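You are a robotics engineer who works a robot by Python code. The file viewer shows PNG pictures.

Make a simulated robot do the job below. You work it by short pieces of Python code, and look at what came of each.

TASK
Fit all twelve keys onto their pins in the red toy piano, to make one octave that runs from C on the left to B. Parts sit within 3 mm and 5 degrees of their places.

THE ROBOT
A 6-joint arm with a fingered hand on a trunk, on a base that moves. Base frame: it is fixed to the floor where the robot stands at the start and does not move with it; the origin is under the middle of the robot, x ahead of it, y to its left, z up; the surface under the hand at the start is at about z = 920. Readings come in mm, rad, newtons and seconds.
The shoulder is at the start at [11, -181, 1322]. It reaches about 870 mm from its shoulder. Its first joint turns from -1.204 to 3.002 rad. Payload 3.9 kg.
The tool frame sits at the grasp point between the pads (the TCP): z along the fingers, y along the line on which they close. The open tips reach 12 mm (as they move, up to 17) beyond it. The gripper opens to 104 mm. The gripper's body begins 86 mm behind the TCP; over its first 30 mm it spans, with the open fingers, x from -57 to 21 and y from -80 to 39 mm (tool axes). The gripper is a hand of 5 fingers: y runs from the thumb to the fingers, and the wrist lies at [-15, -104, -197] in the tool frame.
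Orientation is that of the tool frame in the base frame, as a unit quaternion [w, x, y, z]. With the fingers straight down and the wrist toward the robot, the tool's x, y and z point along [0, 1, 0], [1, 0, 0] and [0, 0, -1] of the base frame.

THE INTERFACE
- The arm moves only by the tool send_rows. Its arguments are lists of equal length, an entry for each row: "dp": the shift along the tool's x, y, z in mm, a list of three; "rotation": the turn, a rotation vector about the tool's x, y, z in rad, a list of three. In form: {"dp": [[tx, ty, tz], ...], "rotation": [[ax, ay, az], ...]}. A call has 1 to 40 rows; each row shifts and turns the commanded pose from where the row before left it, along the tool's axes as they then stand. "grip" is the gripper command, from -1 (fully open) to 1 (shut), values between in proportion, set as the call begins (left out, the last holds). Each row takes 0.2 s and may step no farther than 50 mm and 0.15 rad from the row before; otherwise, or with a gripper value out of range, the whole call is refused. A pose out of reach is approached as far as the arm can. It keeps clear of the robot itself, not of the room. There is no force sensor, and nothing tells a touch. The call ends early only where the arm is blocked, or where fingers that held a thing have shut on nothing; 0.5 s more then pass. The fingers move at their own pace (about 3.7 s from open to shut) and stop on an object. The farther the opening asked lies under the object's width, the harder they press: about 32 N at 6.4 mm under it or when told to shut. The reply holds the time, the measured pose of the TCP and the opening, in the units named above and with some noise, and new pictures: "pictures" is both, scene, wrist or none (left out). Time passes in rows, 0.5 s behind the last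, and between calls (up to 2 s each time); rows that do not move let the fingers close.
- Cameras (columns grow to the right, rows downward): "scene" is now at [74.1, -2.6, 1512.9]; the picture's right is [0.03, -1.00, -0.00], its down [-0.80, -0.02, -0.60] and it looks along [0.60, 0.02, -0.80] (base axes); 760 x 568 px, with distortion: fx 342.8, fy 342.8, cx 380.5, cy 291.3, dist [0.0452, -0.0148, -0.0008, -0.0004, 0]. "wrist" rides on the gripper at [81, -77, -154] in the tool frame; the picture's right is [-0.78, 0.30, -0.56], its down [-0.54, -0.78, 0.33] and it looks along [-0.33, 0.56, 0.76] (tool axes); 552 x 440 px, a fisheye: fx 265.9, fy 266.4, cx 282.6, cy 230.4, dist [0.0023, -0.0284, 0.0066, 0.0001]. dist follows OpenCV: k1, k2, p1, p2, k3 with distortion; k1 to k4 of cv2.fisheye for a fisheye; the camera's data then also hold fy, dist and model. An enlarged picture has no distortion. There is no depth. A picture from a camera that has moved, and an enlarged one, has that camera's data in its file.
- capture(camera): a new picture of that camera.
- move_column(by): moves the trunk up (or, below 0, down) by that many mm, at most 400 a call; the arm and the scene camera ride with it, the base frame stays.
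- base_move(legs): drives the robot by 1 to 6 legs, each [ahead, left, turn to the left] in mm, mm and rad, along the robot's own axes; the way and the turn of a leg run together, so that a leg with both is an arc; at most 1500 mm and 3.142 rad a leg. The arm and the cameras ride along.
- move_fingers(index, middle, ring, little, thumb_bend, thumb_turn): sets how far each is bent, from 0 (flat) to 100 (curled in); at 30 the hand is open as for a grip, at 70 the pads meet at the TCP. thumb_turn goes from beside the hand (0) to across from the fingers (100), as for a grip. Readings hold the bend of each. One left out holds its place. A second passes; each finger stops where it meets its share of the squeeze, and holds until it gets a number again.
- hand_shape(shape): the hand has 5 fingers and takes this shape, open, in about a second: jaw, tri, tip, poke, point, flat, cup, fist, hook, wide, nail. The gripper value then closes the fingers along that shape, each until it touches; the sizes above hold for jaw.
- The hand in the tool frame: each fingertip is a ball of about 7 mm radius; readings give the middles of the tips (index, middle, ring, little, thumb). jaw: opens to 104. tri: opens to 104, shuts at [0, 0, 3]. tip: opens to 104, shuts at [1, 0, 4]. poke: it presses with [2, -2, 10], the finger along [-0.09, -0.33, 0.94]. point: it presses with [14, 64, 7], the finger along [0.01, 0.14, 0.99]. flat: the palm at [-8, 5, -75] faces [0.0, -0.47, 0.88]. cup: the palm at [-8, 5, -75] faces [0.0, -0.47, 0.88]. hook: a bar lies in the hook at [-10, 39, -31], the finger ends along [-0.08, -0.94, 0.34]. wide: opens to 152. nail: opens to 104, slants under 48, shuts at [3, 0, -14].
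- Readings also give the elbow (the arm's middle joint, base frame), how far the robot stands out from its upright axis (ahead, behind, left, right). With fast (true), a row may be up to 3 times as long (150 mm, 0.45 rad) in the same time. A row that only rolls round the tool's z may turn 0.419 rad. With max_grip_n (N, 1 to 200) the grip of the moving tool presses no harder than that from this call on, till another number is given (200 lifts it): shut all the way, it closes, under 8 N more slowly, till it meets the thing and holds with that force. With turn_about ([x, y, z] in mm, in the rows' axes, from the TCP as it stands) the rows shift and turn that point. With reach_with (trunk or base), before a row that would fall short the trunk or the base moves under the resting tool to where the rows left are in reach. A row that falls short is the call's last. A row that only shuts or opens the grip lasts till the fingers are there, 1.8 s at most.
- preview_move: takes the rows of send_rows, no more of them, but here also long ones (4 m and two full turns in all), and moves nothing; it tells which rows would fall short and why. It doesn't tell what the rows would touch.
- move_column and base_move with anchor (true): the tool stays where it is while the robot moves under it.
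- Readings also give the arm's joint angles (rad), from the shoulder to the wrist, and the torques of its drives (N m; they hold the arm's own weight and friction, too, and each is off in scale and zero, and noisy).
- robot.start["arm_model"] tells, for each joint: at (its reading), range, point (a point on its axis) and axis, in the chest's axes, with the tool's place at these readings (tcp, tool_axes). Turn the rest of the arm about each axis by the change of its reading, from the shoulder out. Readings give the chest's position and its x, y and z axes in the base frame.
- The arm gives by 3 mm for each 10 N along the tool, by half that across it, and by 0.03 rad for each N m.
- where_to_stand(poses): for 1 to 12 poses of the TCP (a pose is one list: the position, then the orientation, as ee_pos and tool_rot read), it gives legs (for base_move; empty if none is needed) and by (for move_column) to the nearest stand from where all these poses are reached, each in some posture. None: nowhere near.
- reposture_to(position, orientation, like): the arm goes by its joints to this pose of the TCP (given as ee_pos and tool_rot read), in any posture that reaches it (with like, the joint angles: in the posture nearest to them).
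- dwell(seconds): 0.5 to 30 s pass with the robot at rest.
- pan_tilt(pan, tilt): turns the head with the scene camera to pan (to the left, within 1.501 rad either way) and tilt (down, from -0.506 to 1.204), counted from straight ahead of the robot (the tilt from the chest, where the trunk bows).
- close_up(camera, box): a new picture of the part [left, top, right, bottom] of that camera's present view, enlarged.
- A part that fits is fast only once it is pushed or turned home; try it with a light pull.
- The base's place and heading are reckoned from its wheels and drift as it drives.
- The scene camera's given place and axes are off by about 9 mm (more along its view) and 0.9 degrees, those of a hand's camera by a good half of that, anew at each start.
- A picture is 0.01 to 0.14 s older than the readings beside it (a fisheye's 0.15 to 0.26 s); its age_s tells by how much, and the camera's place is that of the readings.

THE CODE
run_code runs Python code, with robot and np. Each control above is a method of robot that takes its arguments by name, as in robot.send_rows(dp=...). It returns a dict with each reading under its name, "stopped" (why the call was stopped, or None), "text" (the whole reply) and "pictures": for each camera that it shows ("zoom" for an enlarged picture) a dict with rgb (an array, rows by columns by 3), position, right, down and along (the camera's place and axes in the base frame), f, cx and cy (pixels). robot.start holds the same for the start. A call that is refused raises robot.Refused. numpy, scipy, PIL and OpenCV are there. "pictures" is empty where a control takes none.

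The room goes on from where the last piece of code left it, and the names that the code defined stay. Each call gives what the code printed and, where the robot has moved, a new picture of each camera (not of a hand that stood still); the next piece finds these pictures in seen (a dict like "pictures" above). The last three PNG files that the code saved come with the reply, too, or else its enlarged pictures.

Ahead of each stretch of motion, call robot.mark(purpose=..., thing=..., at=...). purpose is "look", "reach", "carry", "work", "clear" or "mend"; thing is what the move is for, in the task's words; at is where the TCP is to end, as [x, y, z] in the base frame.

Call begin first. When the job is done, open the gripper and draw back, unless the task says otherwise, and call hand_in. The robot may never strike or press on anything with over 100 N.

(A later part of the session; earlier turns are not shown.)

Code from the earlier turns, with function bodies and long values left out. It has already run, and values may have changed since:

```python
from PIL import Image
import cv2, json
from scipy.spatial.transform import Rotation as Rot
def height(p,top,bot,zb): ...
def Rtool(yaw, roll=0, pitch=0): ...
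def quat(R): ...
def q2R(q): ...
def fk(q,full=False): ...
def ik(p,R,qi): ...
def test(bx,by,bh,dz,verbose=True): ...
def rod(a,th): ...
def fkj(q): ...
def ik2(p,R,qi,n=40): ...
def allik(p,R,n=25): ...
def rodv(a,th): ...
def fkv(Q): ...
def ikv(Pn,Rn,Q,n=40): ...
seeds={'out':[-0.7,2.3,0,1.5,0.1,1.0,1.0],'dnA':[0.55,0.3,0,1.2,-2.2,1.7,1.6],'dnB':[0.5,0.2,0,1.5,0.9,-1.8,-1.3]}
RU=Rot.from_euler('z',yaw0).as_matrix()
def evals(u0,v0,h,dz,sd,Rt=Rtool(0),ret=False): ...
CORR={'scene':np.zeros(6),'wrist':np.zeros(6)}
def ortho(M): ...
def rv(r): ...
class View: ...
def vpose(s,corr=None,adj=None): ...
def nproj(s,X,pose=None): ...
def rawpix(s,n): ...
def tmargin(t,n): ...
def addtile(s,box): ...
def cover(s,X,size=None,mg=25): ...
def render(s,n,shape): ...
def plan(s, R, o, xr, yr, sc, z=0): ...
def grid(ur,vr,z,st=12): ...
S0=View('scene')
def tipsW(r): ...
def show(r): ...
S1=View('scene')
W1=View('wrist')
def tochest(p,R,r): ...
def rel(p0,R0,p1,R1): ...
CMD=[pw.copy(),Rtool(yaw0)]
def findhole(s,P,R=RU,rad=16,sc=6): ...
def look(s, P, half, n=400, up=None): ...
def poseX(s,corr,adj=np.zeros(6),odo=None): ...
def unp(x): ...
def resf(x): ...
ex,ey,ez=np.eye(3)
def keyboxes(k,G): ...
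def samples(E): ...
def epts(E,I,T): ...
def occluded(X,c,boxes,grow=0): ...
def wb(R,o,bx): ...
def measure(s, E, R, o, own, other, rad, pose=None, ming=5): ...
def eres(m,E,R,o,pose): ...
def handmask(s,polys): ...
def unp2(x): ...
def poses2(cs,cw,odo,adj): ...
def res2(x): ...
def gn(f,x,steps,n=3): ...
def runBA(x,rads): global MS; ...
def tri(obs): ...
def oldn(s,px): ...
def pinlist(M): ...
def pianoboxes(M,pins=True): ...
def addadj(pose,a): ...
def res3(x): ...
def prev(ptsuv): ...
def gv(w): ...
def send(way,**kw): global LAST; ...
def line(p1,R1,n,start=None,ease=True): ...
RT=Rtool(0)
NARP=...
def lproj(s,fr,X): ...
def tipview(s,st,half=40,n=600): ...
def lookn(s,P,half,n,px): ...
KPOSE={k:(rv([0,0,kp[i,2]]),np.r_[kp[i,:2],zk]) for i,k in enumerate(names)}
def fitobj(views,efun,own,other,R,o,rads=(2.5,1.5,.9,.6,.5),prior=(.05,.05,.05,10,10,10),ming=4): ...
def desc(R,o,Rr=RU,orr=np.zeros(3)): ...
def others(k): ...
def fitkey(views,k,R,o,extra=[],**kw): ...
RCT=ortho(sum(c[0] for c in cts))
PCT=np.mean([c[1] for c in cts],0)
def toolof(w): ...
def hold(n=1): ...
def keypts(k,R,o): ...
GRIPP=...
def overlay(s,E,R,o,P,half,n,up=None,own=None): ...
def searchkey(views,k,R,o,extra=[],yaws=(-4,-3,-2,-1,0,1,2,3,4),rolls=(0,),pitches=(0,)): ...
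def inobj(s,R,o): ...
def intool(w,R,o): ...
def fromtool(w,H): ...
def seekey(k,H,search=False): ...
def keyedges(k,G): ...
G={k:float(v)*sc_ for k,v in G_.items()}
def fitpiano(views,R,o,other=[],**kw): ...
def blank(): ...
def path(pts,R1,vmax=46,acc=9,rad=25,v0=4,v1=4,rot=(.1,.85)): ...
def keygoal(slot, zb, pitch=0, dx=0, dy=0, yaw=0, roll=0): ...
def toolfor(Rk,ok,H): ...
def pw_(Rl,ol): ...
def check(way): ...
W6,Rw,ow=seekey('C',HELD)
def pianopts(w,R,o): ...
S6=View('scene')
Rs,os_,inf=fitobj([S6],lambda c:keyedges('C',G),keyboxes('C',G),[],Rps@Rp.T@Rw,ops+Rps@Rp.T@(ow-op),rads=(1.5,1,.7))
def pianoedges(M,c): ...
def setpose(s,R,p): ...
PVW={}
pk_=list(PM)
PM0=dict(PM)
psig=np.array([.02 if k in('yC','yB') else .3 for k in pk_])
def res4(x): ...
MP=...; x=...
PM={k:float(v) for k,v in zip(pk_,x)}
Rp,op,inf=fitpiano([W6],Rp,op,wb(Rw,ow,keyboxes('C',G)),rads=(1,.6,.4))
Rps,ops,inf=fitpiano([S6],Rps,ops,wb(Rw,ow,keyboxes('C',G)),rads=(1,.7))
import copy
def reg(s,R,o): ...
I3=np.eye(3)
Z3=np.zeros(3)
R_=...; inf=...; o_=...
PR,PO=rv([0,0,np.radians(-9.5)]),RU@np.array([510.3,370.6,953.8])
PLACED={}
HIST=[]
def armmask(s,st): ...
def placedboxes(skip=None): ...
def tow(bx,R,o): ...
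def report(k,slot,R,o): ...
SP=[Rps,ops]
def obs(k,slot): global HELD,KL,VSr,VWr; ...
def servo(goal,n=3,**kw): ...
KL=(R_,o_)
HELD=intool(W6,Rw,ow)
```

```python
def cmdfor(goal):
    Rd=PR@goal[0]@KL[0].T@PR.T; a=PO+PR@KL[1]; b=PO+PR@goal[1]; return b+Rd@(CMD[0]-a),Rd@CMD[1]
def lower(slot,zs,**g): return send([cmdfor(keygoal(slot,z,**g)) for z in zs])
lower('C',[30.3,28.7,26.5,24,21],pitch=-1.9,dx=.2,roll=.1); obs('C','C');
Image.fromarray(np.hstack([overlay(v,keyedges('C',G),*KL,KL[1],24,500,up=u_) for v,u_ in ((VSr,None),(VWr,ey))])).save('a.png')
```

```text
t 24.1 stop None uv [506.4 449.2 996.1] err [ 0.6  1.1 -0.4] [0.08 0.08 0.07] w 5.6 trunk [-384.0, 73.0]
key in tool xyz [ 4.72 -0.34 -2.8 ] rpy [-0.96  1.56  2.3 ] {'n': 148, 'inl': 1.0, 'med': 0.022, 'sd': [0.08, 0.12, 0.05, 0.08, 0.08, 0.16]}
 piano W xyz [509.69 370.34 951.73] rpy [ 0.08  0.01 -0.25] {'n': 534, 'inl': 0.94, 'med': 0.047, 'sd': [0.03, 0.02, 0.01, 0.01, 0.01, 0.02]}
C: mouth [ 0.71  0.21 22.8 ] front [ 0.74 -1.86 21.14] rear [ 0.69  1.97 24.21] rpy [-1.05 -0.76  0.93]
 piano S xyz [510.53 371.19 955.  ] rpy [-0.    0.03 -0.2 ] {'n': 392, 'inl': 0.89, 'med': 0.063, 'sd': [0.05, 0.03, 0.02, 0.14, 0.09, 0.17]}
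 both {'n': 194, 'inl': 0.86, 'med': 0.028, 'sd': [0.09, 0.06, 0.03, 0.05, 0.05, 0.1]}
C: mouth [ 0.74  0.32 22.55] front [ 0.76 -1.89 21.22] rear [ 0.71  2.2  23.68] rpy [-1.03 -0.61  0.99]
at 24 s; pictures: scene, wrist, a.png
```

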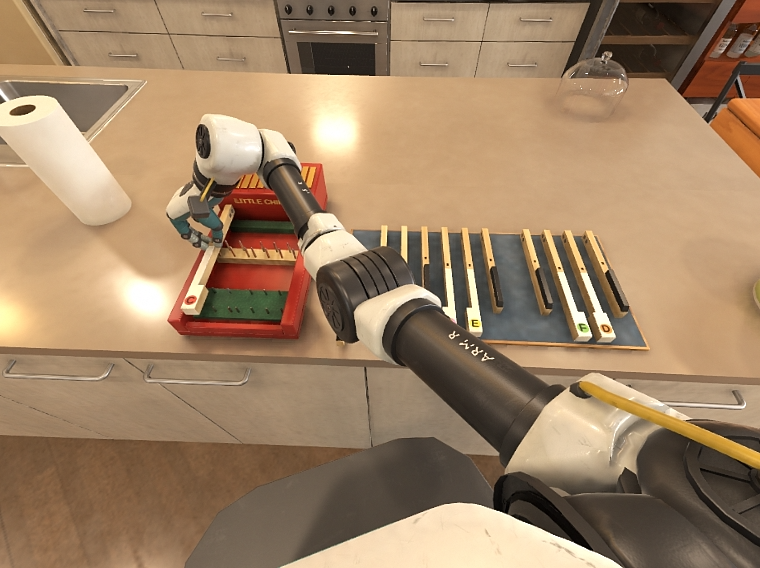

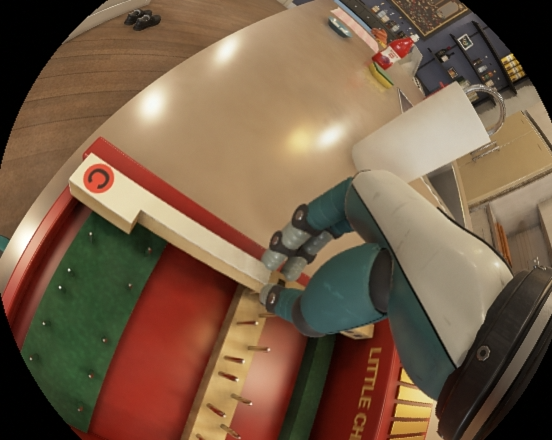

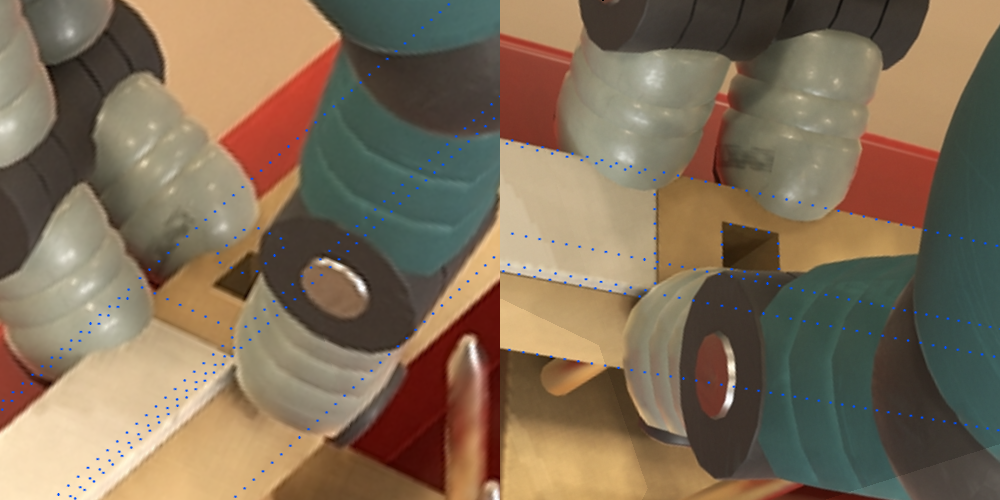

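```python
def cmdfor(goal,gain=(1,1,1)):
    w=Rot.from_matrix(goal[0]@KL[0].T).as_rotvec()*gain
    Rd=PR@rv(w)@PR.T; a=PO+PR@KL[1]; b=PO+PR@goal[1]; return b+Rd@(CMD[0]-a),Rd@CMD[1]
def lower(slot,zs,gain=(1,1,1),**g): return send([cmdfor(keygoal(slot,z,**g),gain) for z in zs])
lower('C',[21.5,19.5,17,15],gain=(.4,.7,.8),pitch=-2,dx=.2); obs('C','C'); print(LAST['fingertips'])
```

```text
t 25.5 stop None uv [505.6 448.3 989. ] err [0.9 0.8 0.1] [ 0.31  0.29 -0.05] w 5.6 trunk [-384.0, 73.0]
key in tool xyz [ 4.72 -0.27 -2.89] rpy [-0.98  1.59  2.31] {'n': 148, 'inl': 1.0, 'med': 0.02, 'sd': [0.08, 0.11, 0.05, 0.07, 0.07, 0.15]}
 piano W xyz [509.7  372.54 953.8 ] rpy [-0.04  0.02 -0.34] {'n': 514, 'inl': 0.97, 'med': 0.044, 'sd': [0.02, 0.01, 0.01, 0.01, 0.01, 0.02]}
C: mouth [ 0.09 -0.44 12.44] front [ 0.15 -0.24  8.81] rear [ 0.05 -0.62 15.53] rpy [-0.47 -1.64 -0.1 ]
 piano S xyz [510.42 371.21 955.25] rpy [ 0.01  0.01 -0.22] {'n': 352, 'inl': 0.9, 'med': 0.064, 'sd': [0.06, 0.04, 0.03, 0.14, 0.09, 0.18]}
 both {'n': 314, 'inl': 0.81, 'med': 0.105, 'sd': [0.09, 0.06, 0.03, 0.06, 0.07, 0.12]}
C: mouth [-0.73 -0.99 13.74] front [-0.67 -0.61 10.08] rear [-0.77 -1.31 16.86] rpy [-0.26 -1.65 -0.17]
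[[8.7, 9.5, 4.0], [-8.1, 10.0, 4.2], [-24.7, -3.6, -65.6], [-36.9, -6.4, -70.8], [1.4, -12.4, 3.3]]
at 25 s; pictures: scene, wrist, a.png
```

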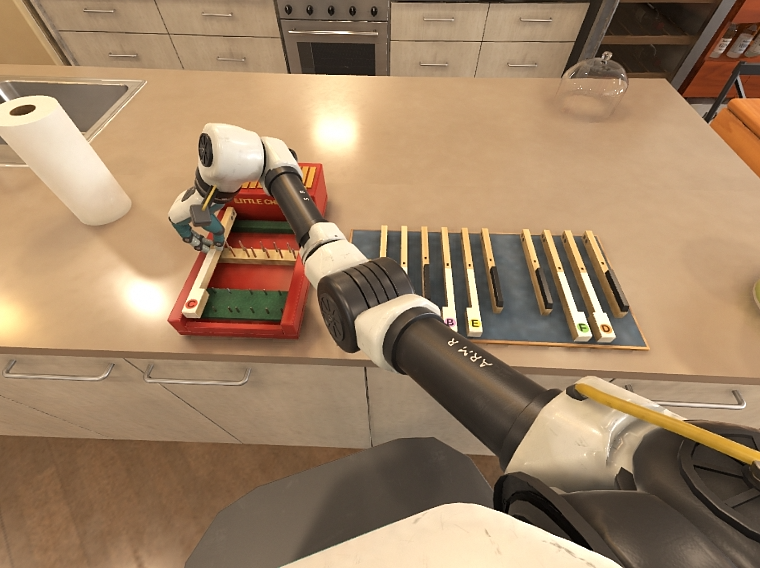

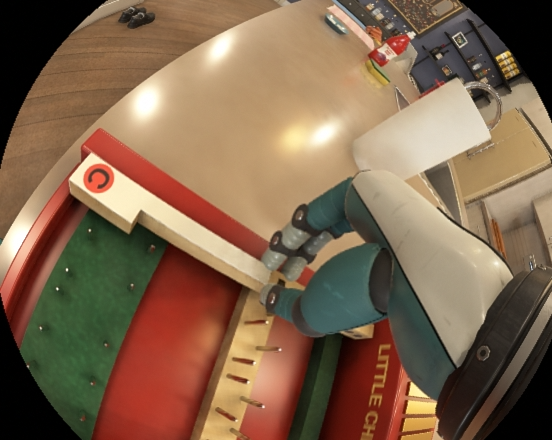

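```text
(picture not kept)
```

```python
def vistool(cam):
    Rc,pc=PR@cam[0],PO+PR@cam[1]; c=CORR['wrist']; R0_=Rc@rv(c[:3]).T; p0_=pc-R0_@c[3:]; Rt=R0_@RCT.T; return Rt,p0_-Rt@PCT
def hist(n=10):
  for h in HIST[-n:]:
    Rt,pt=vistool(h['cam']); print('vis-cmd',(PR.T@(pt-h['cmd'][0])).round(2),np.degrees(PR.T@Rot.from_matrix(Rt@h['cmd'][1].T).as_rotvec()).round(2),'read-cmd',(PR.T@(h['st']['ee_pos']-h['cmd'][0])).round(2))
hist()
for vs_ in ([VWr],[VSr]):
    R_,o_,inf=fitobj(vs_,lambda c:keyedges('C',G),keyboxes('C',G),wb(I3,Z3,pianoboxes(PM)),*KL,rads=(1,.7,.5)); report('C','C',R_,o_); print(inf)
    if vs_[0] is VWr: KW=(R_,o_)
Image.fromarray(np.vstack([overlay(v,keyedges('C',G),*KW,KW[1]+[-70,0,-5],95,1400,up=ey,own=keyboxes('C',G))[480:920] for v in (VSr,VWr)])).save('a.png')
```

```text
vis-cmd [-0.93 -1.67  1.35] [ 0.64 -0.   -0.26] read-cmd [-0.37  0.21  0.71]
vis-cmd [ 0.47 -0.8   2.7 ] [0.05 0.06 0.24] read-cmd [ 0.62  1.13 -0.4 ]
vis-cmd [ 0.51 -1.05  0.  ] [ 0.24  0.11 -0.01] read-cmd [0.87 0.8  0.14]
C: mouth [ 0.07 -0.48 12.51] front [ 0.13 -0.21  8.77] rear [ 0.03 -0.7  15.69] rpy [-0.47 -1.69 -0.12]
{'n': 154, 'inl': 1.0, 'med': 0.023, 'sd': [0.09, 0.13, 0.05, 0.08, 0.08, 0.17]}
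C: mouth [ 0.04  0.67 11.32] front [0.07 0.75 8.4 ] rear [ 0.01  0.6  13.8 ] rpy [-0.28 -1.32 -0.04]
{'n': 175, 'inl': 0.97, 'med': 0.034, 'sd': [0.18, 0.12, 0.08, 0.58, 0.49, 0.72]}
at 25 s; pictures: a.png
```

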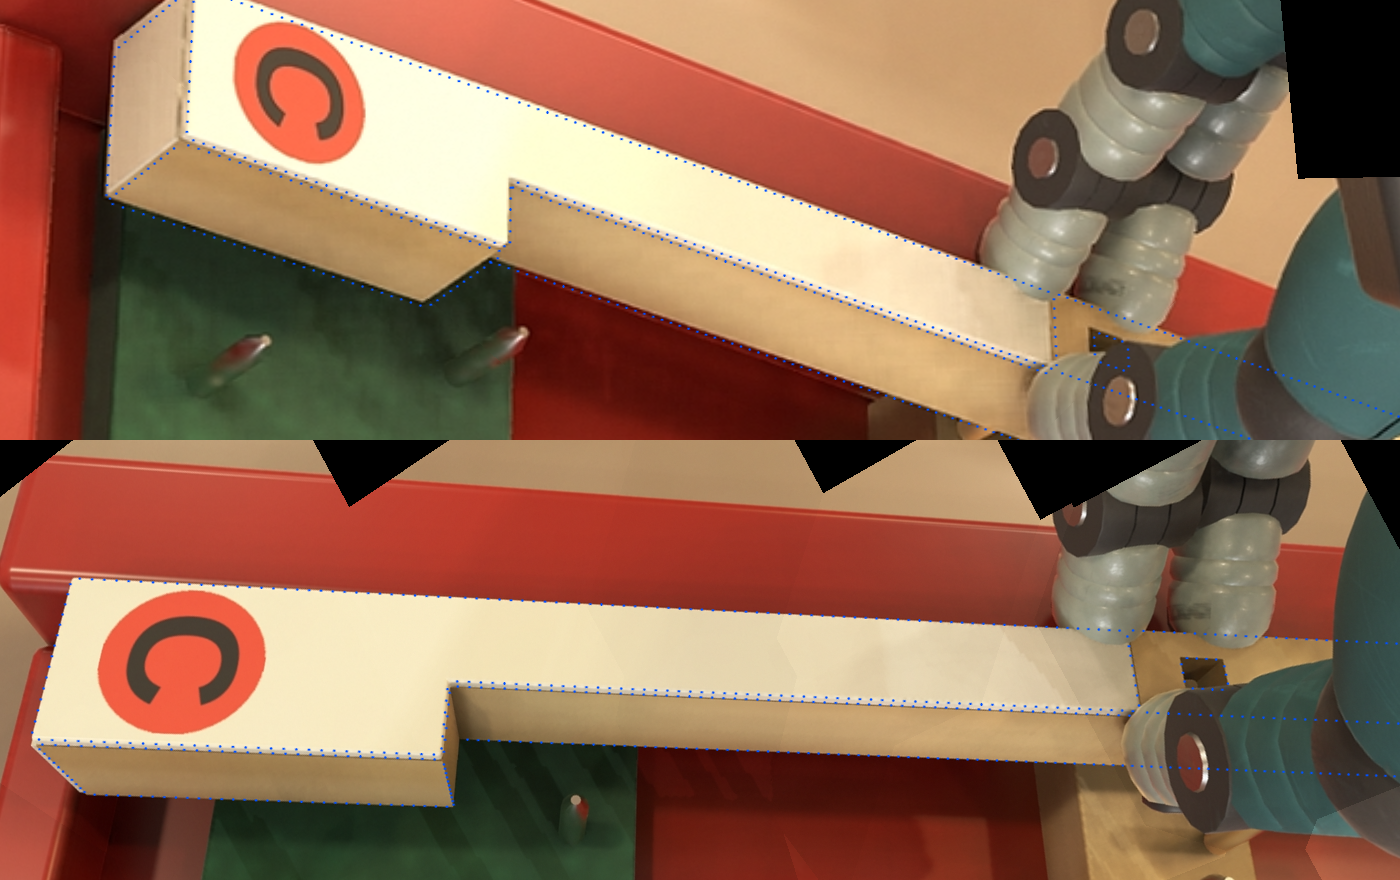

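```python
KL=KW
def lower(slot,zs,gain=(1,1,1),nh=1,**g):
    w=[cmdfor(keygoal(slot,z,**g),gain) for z in zs]; return send(w+[w[-1]]*nh)
def obs(k,slot,scene=False):
    global HELD,KL,VWr,VSr
    w,Rw,ow=seekey(k,HELD); cover(w,pianopts(w,PR,PO))
    Rp,op,inf=fitpiano([w],PR,PO,wb(Rw,ow,keyboxes(k,G))+tow(placedboxes(),PR,PO),rads=(4,2.5,1.5,1,.6,.4)); print(' piano W',desc(Rp,op),inf,'age',w.raw['age_s'])
    KL=(Rp.T@Rw,Rp.T@(ow-op)); VWr=reg(w,Rp,op)
    if scene:
        s=View('scene'); armmask(s,LAST); cover(s,np.r_[pianopts(s,PR,PO),keypts(k,Rw,ow)])
        Rs,os_,inf=fitpiano([s],*SP,tow(wb(*KL,keyboxes(k,G))+placedboxes(),*SP),rads=(2,1.3,.9,.7),prior=(.002,.002,.002,.5,.5,.3)); VSr=reg(s,Rs,os_)
        R_,o_,inf=fitobj([VSr],lambda c:keyedges(k,G),keyboxes(k,G),wb(I3,Z3,pianoboxes(PM))+placedboxes(),*KL,rads=(1,.7,.5),prior=(.05,.05,.05,5,5,.05)); print(' scene',inf['n'],inf['inl'],end=' '); report(k,slot,R_,o_)
    HELD=intool(w,Rw,ow); HIST.append(dict(cmd=[c.copy() for c in CMD],st=LAST,cam=vpose(VWr),KL=KL,HELD=HELD,k=k)); blank()
    return report(k,slot,*KL)
lower('C',[11.3,10.2,9.6],gain=(0,1,1),pitch=-2.1,dx=.2,dy=-.3); m_,f_,r_=obs('C','C',True); hist(1)
```

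```text
t 26.3 stop None uv [505.1 447.  985.9] err [ 0.4 -0.5 -0. ] [ 0.22  0.24 -0.19] w 5.6 trunk [-384.0, 73.0]
key in tool xyz [ 4.71 -0.38 -2.75] rpy [-0.97  1.61  2.28] {'n': 148, 'inl': 1.0, 'med': 0.022, 'sd': [0.08, 0.11, 0.05, 0.07, 0.07, 0.15]}
 piano W xyz [509.26 371.75 953.4 ] rpy [-0.05  0.13 -0.2 ] {'n': 513, 'inl': 0.97, 'med': 0.047, 'sd': [0.02, 0.01, 0.01, 0.01, 0.01, 0.02]} age 0.222
 scene 165 0.97 C: mouth [-0.32 -0.19  9.88] front [-0.27 -0.31  6.3 ] rear [-0.36 -0.09 12.92] rpy [-0.19 -1.62  0.05]
C: mouth [ 0.06 -0.16  9.89] front [0.14 0.18 5.29] rear [-0.01 -0.44 13.81] rpy [-0.38 -2.08 -0.16]
vis-cmd [ 0.36 -0.69  0.22] [ 0.33  0.06 -0.16] read-cmd [ 0.42 -0.5  -0.01]
at 26 s; pictures: scene, wrist, a.png
```

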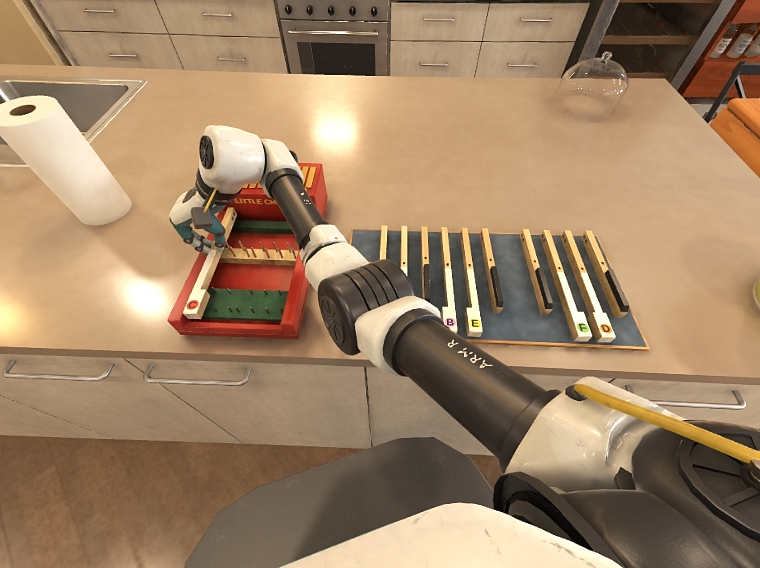

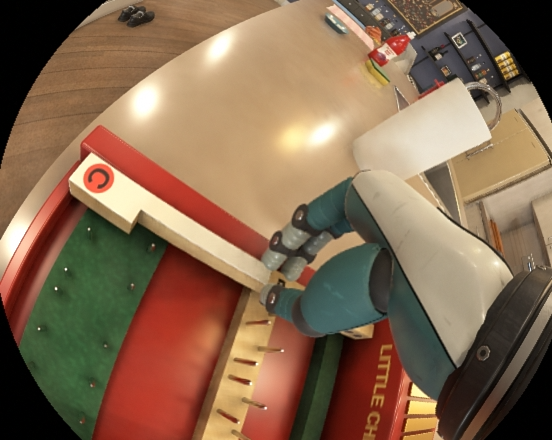

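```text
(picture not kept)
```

```python
robot.mark(purpose='clear',thing='key C',at=(CMD[0]+[0,0,25]).tolist())
r=send(hold(),grip=gv(18)); print(r['fingertips'])
def seated(k,slot,img=True,cam='wrist'):
    global VWr
    w=View(cam); R,o=keygoal(slot,0)
    if cam=='wrist': handmask(w,NARP+GRIPP); P_=(PR,PO)
    else: armmask(w,LAST); P_=SP
    cover(w,np.r_[pianopts(w,*P_),keypts(k,*pw_(R,o))])
    Rp,op,inf=fitpiano([w],*P_,tow(wb(R,o,keyboxes(k,G))+placedboxes(slot),*P_),rads=(4,2.5,1.5,1,.6,.4)); print(' piano',desc(Rp,op),inf); VWr=reg(w,Rp,op)
    cs_=[]
    for z in (0,2.5,5,8):
        try: cs_.append(fitobj([VWr],lambda c:keyedges(k,G),keyboxes(k,G),wb(I3,Z3,pianoboxes(PM))+placedboxes(slot),R,o+[0,0,z],rads=(2.5,1.5,.9,.6,.4)))
        except Exception: pass
    c=max(cs_,key=lambda c:c[2]['n']*c[2]['inl']); print(c[2]); out=report(k,slot,c[0],c[1]); PLACED[slot]=(k,c[0],c[1])
    if img: Image.fromarray(overlay(VWr,keyedges(k,G),R,o,o+[-60,0,-5],100,1100,up=ey,own=keyboxes(k,G))[380:720]).save('a.png')
    else: blank()
    return out
seated('C','C');
```

```text
t 27.7 stop None uv [504.6 446.6 986.6] err [-0.1 -0.9  0.7] [ 0.33  0.36 -0.19] w 19.5 trunk [-384.0, 73.0]
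[[7.6, 16.1, 4.0], [-8.4, 16.7, 4.1], [-25.3, -7.4, -57.1], [-37.9, -6.9, -64.0], [-0.8, -17.5, 2.6]]
 piano xyz [510.33 372.98 955.44] rpy [-0.    0.08 -0.28] {'n': 497, 'inl': 0.97, 'med': 0.05, 'sd': [0.02, 0.01, 0.01, 0.01, 0.01, 0.02]}
{'n': 146, 'inl': 0.99, 'med': 0.008, 'sd': [0.07, 0.11, 0.05, 0.05, 0.07, 0.15]}
C: mouth [-0.87  0.18  3.33] front [-0.74 -3.27  7.97] rear [-0.98  3.12 -0.63] rpy [0.03 2.1  1.56]
at 28 s; pictures: scene, wrist, a.png
```

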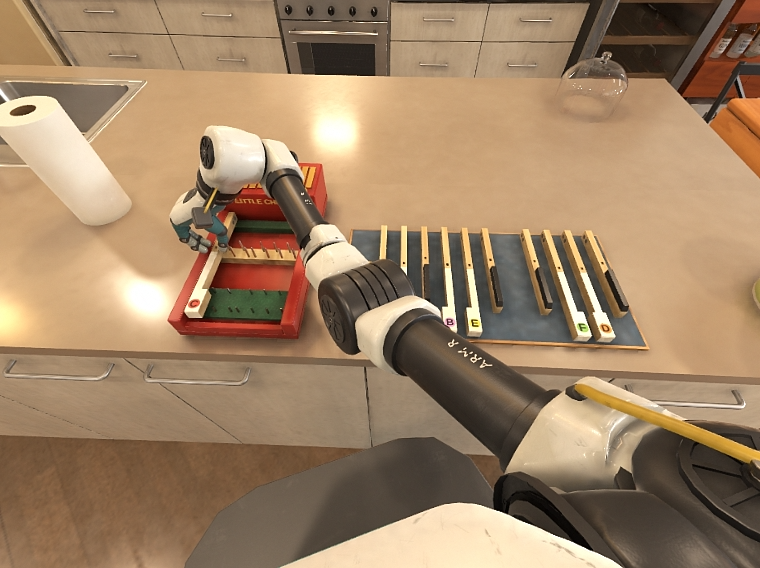

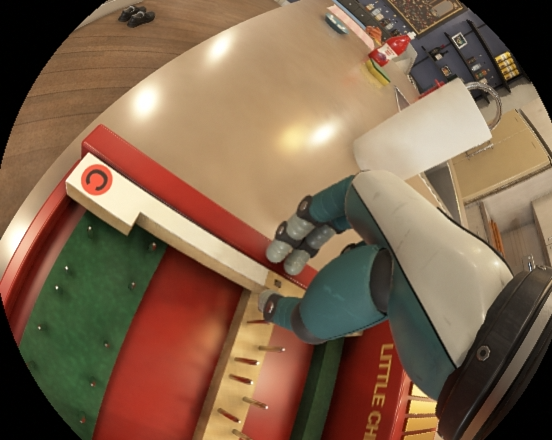

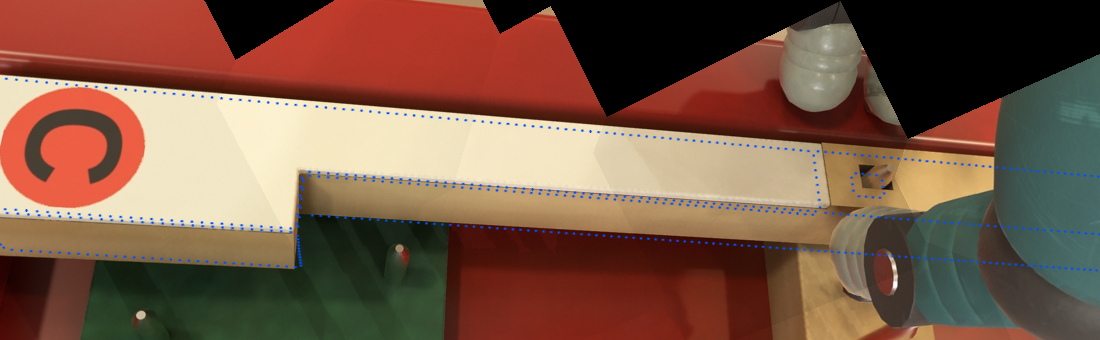

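```python
def tipsP(v,st):
    Rt,pt=vistool(vpose(v)); return ((np.array(st['fingertips'])[[0,1,4]]+[-1.2,.9,.6])@Rt.T+pt-PO)@PR
T=tipsP(VWr,LAST)-[0,PM['yC'],0]; print(T.round(1))
p1=CMD[0]+PR@[-62,-1,0.3]; p2=p1+PR@[0,1+(-12.7-T[2,1]),0]
robot.mark(purpose='mend',thing='key C',at=p2.tolist())
way=line(p1,CMD[1],5)
if check(way+[(p2,CMD[1])]):
    send(way+[way[-1]]); print(LAST['joint angles']); seated('C','C'); T=tipsP(VWr,LAST)-[0,PM['yC'],0]; print(T.round(1))
```

```text
[[-11.1  17.2  27. ]
 [  4.9  17.1  27.9]
 [ -4.2 -16.8  28.5]]
would fall short: row 3, 4, 5 (row 3: the arm would meet the robot's body; short by 15.0 mm and 0.0 rad; no clear posture reaches the last pose from here; it does with the base 0.0 mm ahead and 100.0 to the left; it does with the tool turned by [0.436, 0.279, 0.035] rad about the base axes; with reach_with the robot looks for a place from which the rows are in reach)
at 28 s; pictures: scene, wrist
```

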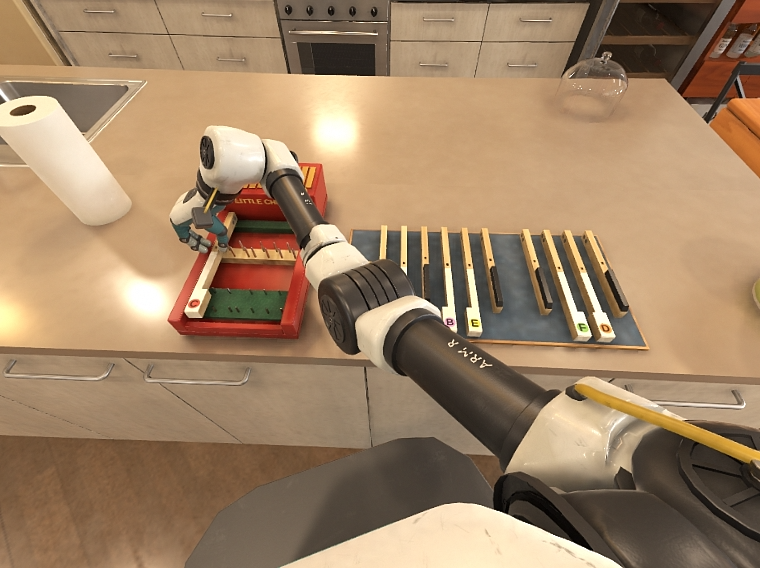

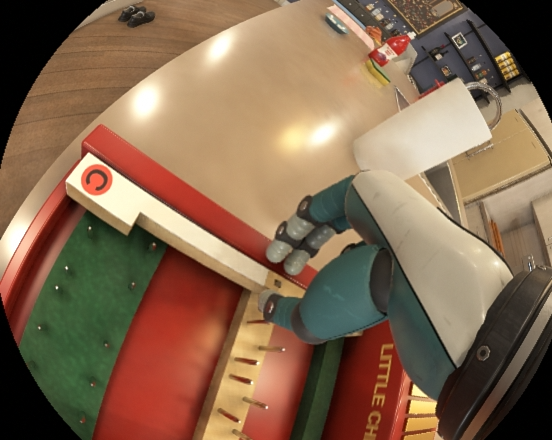

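```python
def okway(way):
    p,R=CMD; dp=[];ro=[]
    for p1,R1 in way: d,w=rel(p,R,p1,R1); dp.append(d.tolist()); ro.append(w.tolist()); p,R=p1,R1
    return robot.preview_move(dp=dp,rotation=ro)['text'].startswith('every row')
th=np.array(LAST['fingertips'][4])+[-1.2,.9,.6]
def about(shift,w):
    R=PR@rv(w)@PR.T@CMD[1]; return CMD[0]+CMD[1]@th+PR@shift-R@th,R
for dx in (-45,-60,-75):
    print(dx,[(w,okway([about([dx,5,0],w)])) for w in [(0,0,0),(.12,0,0),(.25,0,0),(0,.12,0),(.12,.12,0),(.2,.2,0),(.15,0,.2)]])
for sl in ['C#','D#']:
    print(sl,[(x,okway([(PO+PR@[x,PM['y'+sl],z],PR@rv([0,0,-.04])@RT) for z in (75,30)])) for x in (-23,-30,-40,-50)])
```

```text
-45 [((0, 0, 0), False), ((0.12, 0, 0), False), ((0.25, 0, 0), False), ((0, 0.12, 0), True), ((0.12, 0.12, 0), True), ((0.2, 0.2, 0), True), ((0.15, 0, 0.2), True)]
-60 [((0, 0, 0), False), ((0.12, 0, 0), False), ((0.25, 0, 0), False), ((0, 0.12, 0), False), ((0.12, 0.12, 0), False), ((0.2, 0.2, 0), True), ((0.15, 0, 0.2), False)]
-75 [((0, 0, 0), False), ((0.12, 0, 0), False), ((0.25, 0, 0), False), ((0, 0.12, 0), False), ((0.12, 0.12, 0), False), ((0.2, 0.2, 0), False), ((0.15, 0, 0.2), False)]
C# [(-23, True), (-30, True), (-40, True), (-50, False)]
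D# [(-23, True), (-30, True), (-40, True), (-50, True)]
at 28 s; pictures: scene, wrist
```

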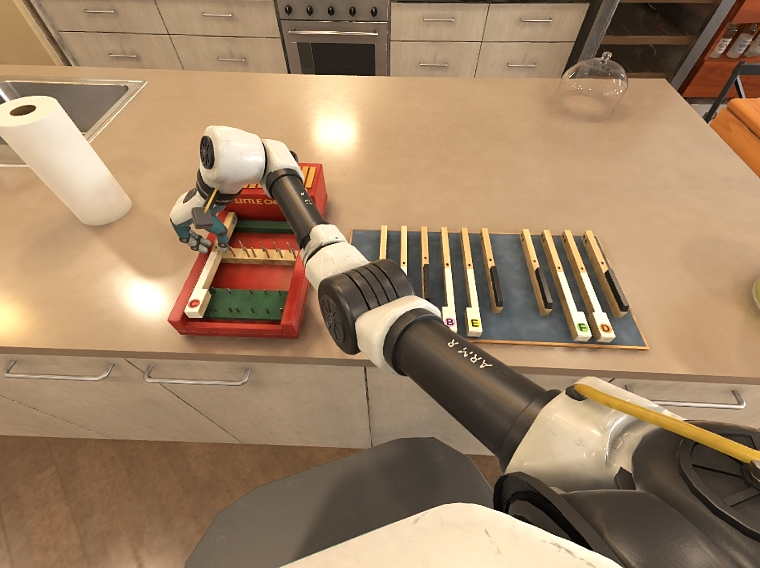

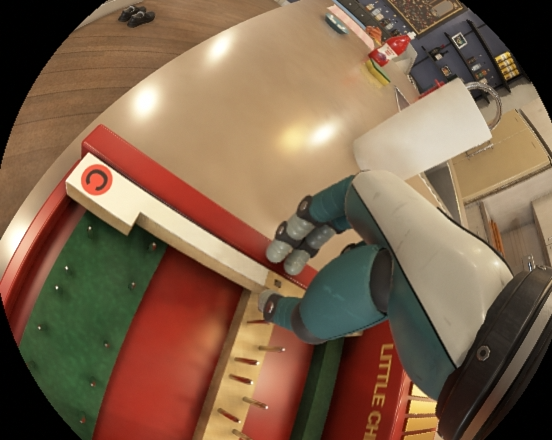

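```python
way=[about(np.array([-57,-1.2,-2])*a,np.array([.2,.2,0])*b) for a,b in zip([.1,.35,.65,.9,1,1],[.2,.5,.8,1,1,1])]
robot.mark(purpose='mend',thing='key C',at=(way[-1][0]+PR@[0,5,0]).tolist())
if check(way):
    send(way); print(LAST['joint angles']); seated('C','C'); T=tipsP(VWr,LAST)-[0,PM['yC'],0]; print(T.round(1))
```

```text
t 29.4 stop None uv [448.5 446.8 987.9] err [-0.2  1.3  0.5] [0.16 0.16 0.24] w 17.9 trunk [-384.0, 73.0]
[0.806, -0.29, 0.0, 0.976, -2.574, 1.408, 2.197]
 piano xyz [511.56 371.52 956.27] rpy [-0.09  0.05 -0.13] {'n': 434, 'inl': 0.98, 'med': 0.032, 'sd': [0.03, 0.02, 0.01, 0.01, 0.01, 0.02]}
{'n': 117, 'inl': 0.96, 'med': 0.01, 'sd': [0.1, 0.21, 0.12, 0.03, 0.26, 0.44]}
C: mouth [-1.15  0.15  3.47] front [-1.02 -3.23  7.96] rear [-1.25  3.04 -0.36] rpy [0.29 2.03 1.52]
[[-69.   15.8  32.5]
 [-52.2  16.2  30.5]
 [-61.4 -17.4  26.2]]
at 29 s; pictures: scene, wrist, a.png
```

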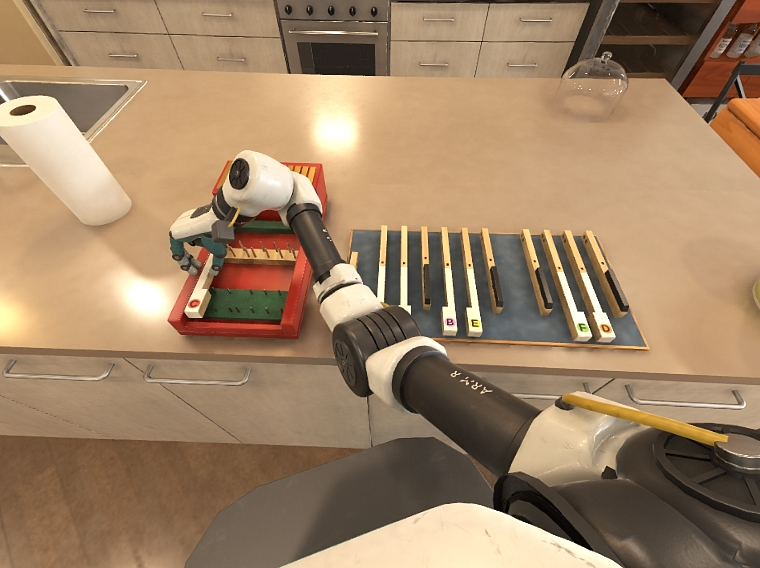

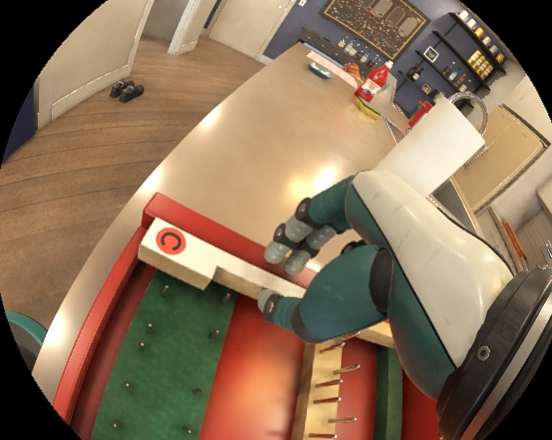

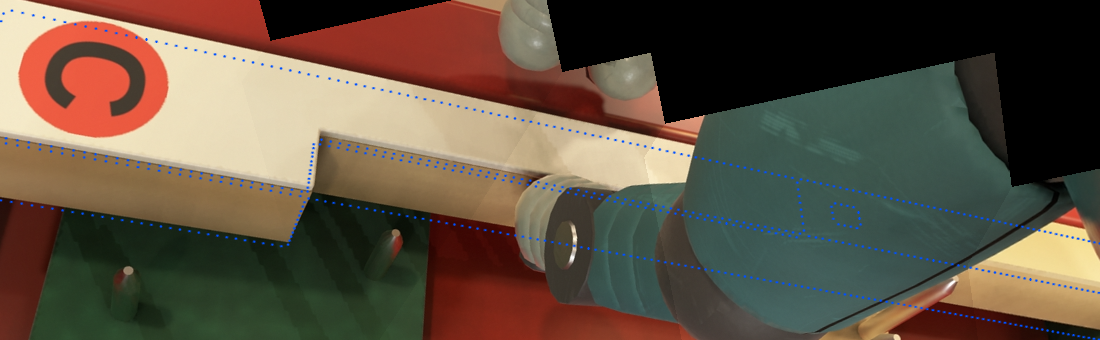

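```python
def shift(ds,nh=1,**kw):
    w=[(CMD[0]+PR@np.array(d,float),CMD[1].copy()) for d in ds]; return send(w+[w[-1]]*nh,**kw)
shift([[0,2,0],[0,3.2,0],[0,4.1,0]]); seated('C','C'); T=tipsP(VWr,LAST)-[0,PM['yC'],0]; print(T.round(1))
```

```text
t 30.3 stop None uv [449.2 449.1 988.6] err [ 0.5 -0.5  1.2] [0.15 0.05 0.11] w 18.0 trunk [-384.0, 73.0]
 piano xyz [510.81 372.61 953.89] rpy [ 0.03  0.13 -0.25] {'n': 373, 'inl': 0.98, 'med': 0.035, 'sd': [0.04, 0.02, 0.01, 0.01, 0.02, 0.03]}
{'n': 122, 'inl': 0.96, 'med': 0.014, 'sd': [0.1, 0.2, 0.11, 0.03, 0.24, 0.42]}
C: mouth [-1.17  0.29  3.46] front [-1.05 -2.85  7.93] rear [-1.27  2.96 -0.34] rpy [0.14 2.02 1.42]
[[-68.5  18.5  33.9]
 [-51.7  18.9  31.9]
 [-60.9 -14.7  27.6]]
at 30 s; pictures: scene, wrist, a.png
```

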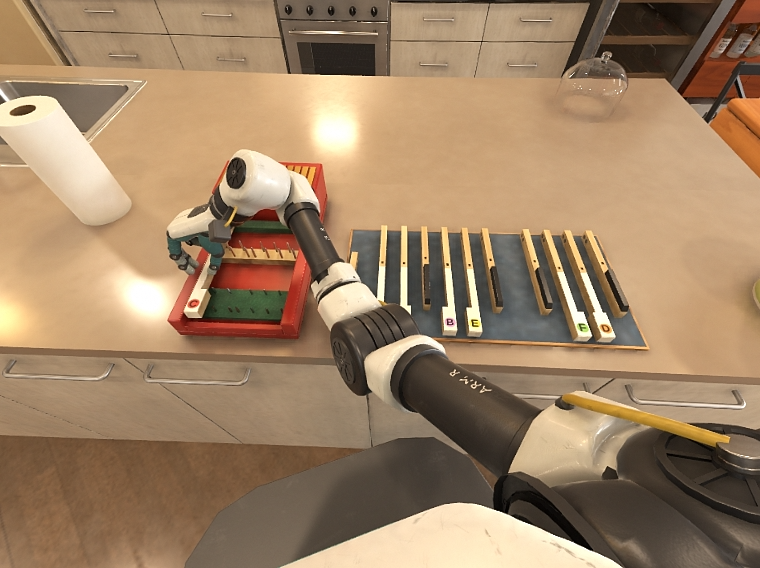

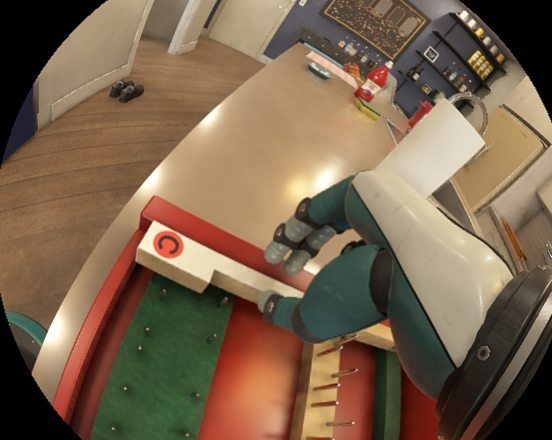

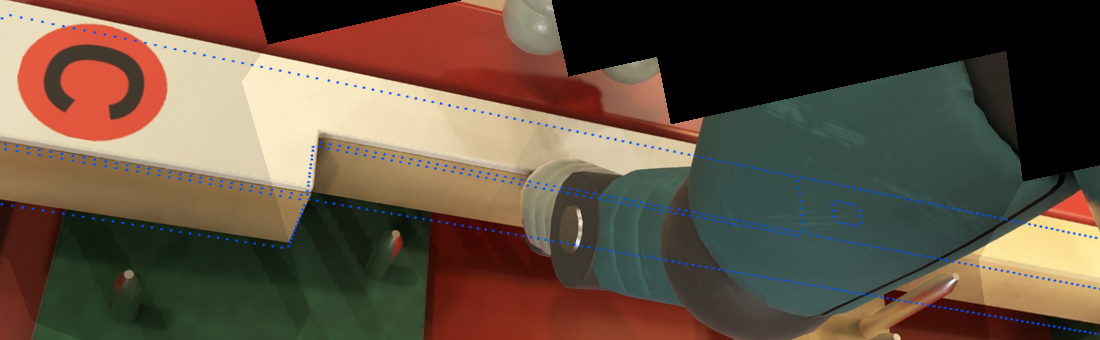

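```python
shift([[0,.9,-.2],[0,1.7,-.4]],2); seated('C','C'); T=tipsP(VWr,LAST)-[0,PM['yC'],0]; print(T.round(1))
```

```text
t 31.2 stop None uv [449.6 451.4 988. ] err [0.9 0.1 1. ] [0.15 0.05 0.11] w 17.9 trunk [-384.0, 73.0]
 piano xyz [510.16 371.42 954.58] rpy [ 0.05  0.17 -0.14] {'n': 370, 'inl': 0.98, 'med': 0.035, 'sd': [0.04, 0.02, 0.01, 0.01, 0.02, 0.03]}
{'n': 127, 'inl': 0.97, 'med': 0.023, 'sd': [0.1, 0.19, 0.1, 0.03, 0.25, 0.44]}
C: mouth [-0.36 -0.12  0.31] front [-0.36  0.07 -0.53] rear [-0.36 -0.27  1.03] rpy [ 0.09 -0.38 -0.08]
[[-68.9  21.4  32.9]
 [-52.1  21.7  30.9]
 [-61.3 -11.8  26.7]]
at 31 s; pictures: scene, wrist, a.png
```

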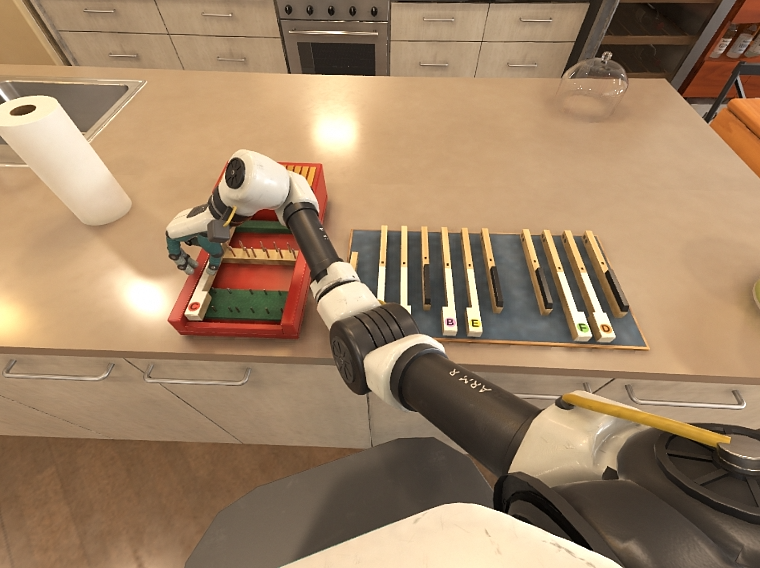

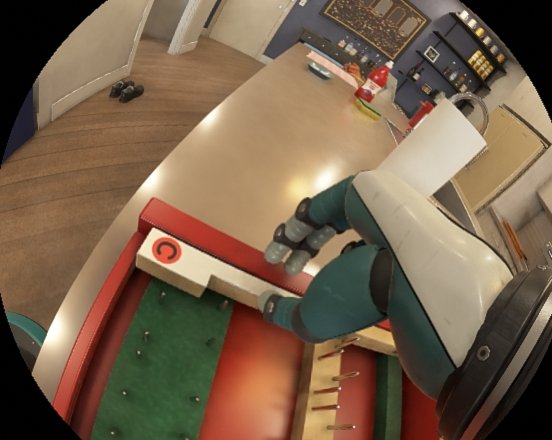

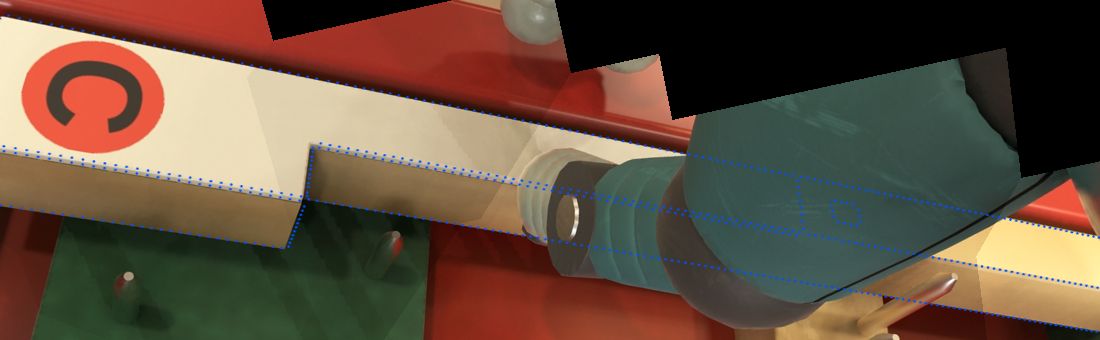

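```python
for xg in (35,42):
    Rk,ok_=KPOSE['D']; print(xg,'pick',[okway([(CMD[0]+[0,-100,30],CMD[1]),(ok_+Rk@[xg,0,z],Rk@rv([0,0,-.035])@RT)]) for z in (1,25,50)])
    print('place',[okway([(PO+PR@[xg,PM['yD'],z],PR@rv([0,pi,-.04])@RT)]) for z,pi in ((60,-.03),(31,-.06))])
    for p,R in [(ok_+Rk@[xg,0,1],Rk@rv([0,0,-.035])@RT),(PO+PR@[xg,PM['yD'],31],PR@rv([0,-.06,-.04])@RT)]:
        q_,e=ik2(*tochest(p,R,LAST),np.array(seeds['dnA'],float)); print(q_.round(2),round(e,1))
```

```text
35 pick [True, True, True]
place [True, True]
[ 0.73  0.98  0.    0.45 -1.88  1.77  1.14] 0.0
[ 1.11 -0.21  0.    0.53 -2.7   1.25  2.05] 0.0
42 pick [True, True, True]
place [True, True]
[ 0.81  0.96  0.    0.37 -1.95  1.77  1.1 ] 0.0
[ 1.16 -0.2   0.    0.43 -2.68  1.21  2.02] 0.0
at 31 s; pictures: scene, wrist
```

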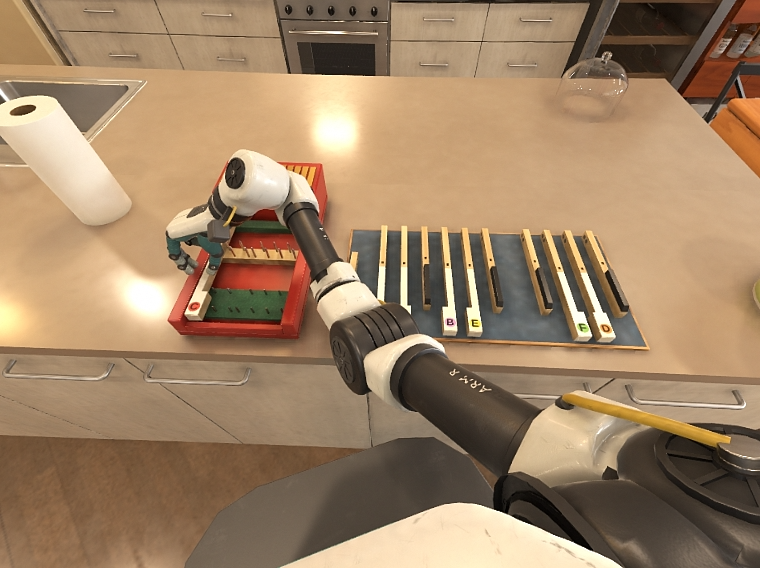

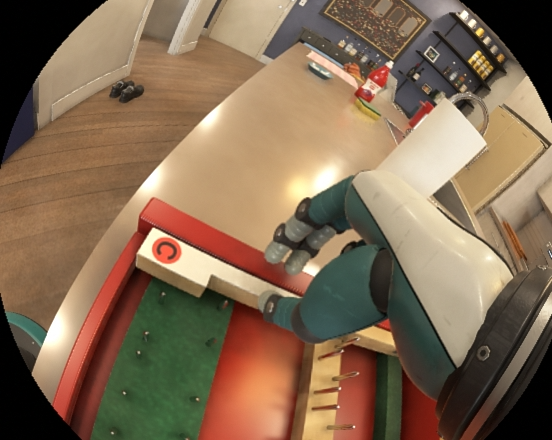

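```python
GY=np.radians(-2.5)
def reach(k,xg,zs=12,thing=None,width=27,first=None):
    Rk,ok_=KPOSE[k]; top=G['ch'] if k[0]=='b' else 0
    g=ok_+Rk@[xg,0,top+zs]; robot.mark(purpose='reach',thing=thing or 'key '+k,at=(ok_+Rk@[xg,0,top+1.5]).tolist())
    zc=max(PO[2]+58,CMD[0][2]+22); a=CMD[0].copy() if first is None else CMD[0]+PR@first; a[2]=zc
    b=PO+PR@[.5*(((a-PO)@PR)[0]+((g-PO)@PR)[0]),-112,0]; b[2]=zc; c=g.copy(); c[2]=max(g[2]+28,990)
    way=path([a,b,c,g],Rk@rv([0,0,GY])@RT,rad=16,v0=5,v1=2,acc=10,rot=(.03,.8)); way.append(way[-1])
    if check(way): return send(way,grip=gv(width))
def seemat(k):
    w=View('wrist'); handmask(w,NARP); X=keypts(k,*KPOSE[k]); cover(w,X[(X-KPOSE[k][1])@KPOSE[k][0][:,0]<60],mg=40)
    R,o,inf=fitkey([w],k,*KPOSE[k],rads=(4,2.5,1.5,.9,.6,.4),prior=(.004,.004,.05,10,10,10)); Rt,pt=toolof(w)
    print(k,desc(R,o),inf,'\n tool in key',desc(Rt@RT.T,pt,R,o),LAST['fingertips']); blank(); return w,R,o
def gone(k): KPOSE[k]=(I3,np.array([0,0,-1000.]))
gone('C'); PLACED['C']=('C',*keygoal('C',0))
reach('D',35,first=[15,-5,0]); w,R,o=seemat('D')
```

```text
t 36.9 stop None uv [ 546.9 -276.8  959.4] err [-0.4  0.3 -0.7] [-0.12  0.11  0.19] w 25.1 trunk [-384.0, 73.0]
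D xyz [ 511.24 -276.24  948.98] rpy [ 0.02 -0.24 -0.3 ] {'n': 214, 'inl': 1.0, 'med': 0.035, 'sd': [0.07, 0.08, 0.04, 0.04, 0.07, 0.16]} 
 tool in key xyz [35.25 -0.58 11.91] rpy [-0.06  0.33 -2.14] [[9.2, 20.3, 4.1], [-9.1, 19.9, 3.7], [-25.0, -7.1, -55.1], [-36.0, -8.5, -61.8], [0.5, -21.9, 2.8]]
at 37 s; pictures: scene, wrist, a.png
```

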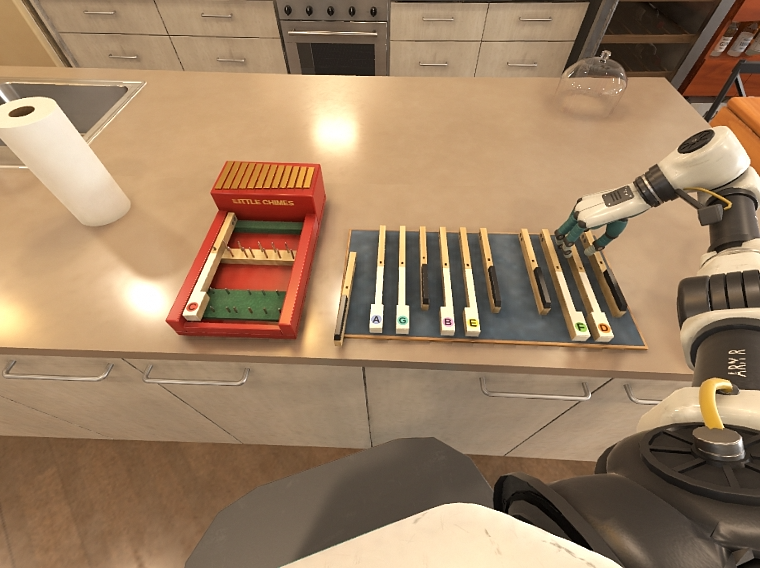

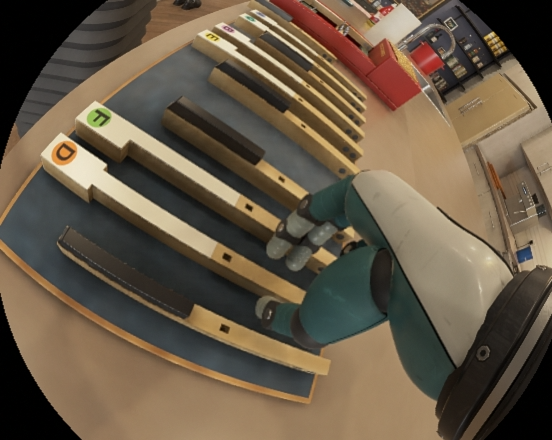

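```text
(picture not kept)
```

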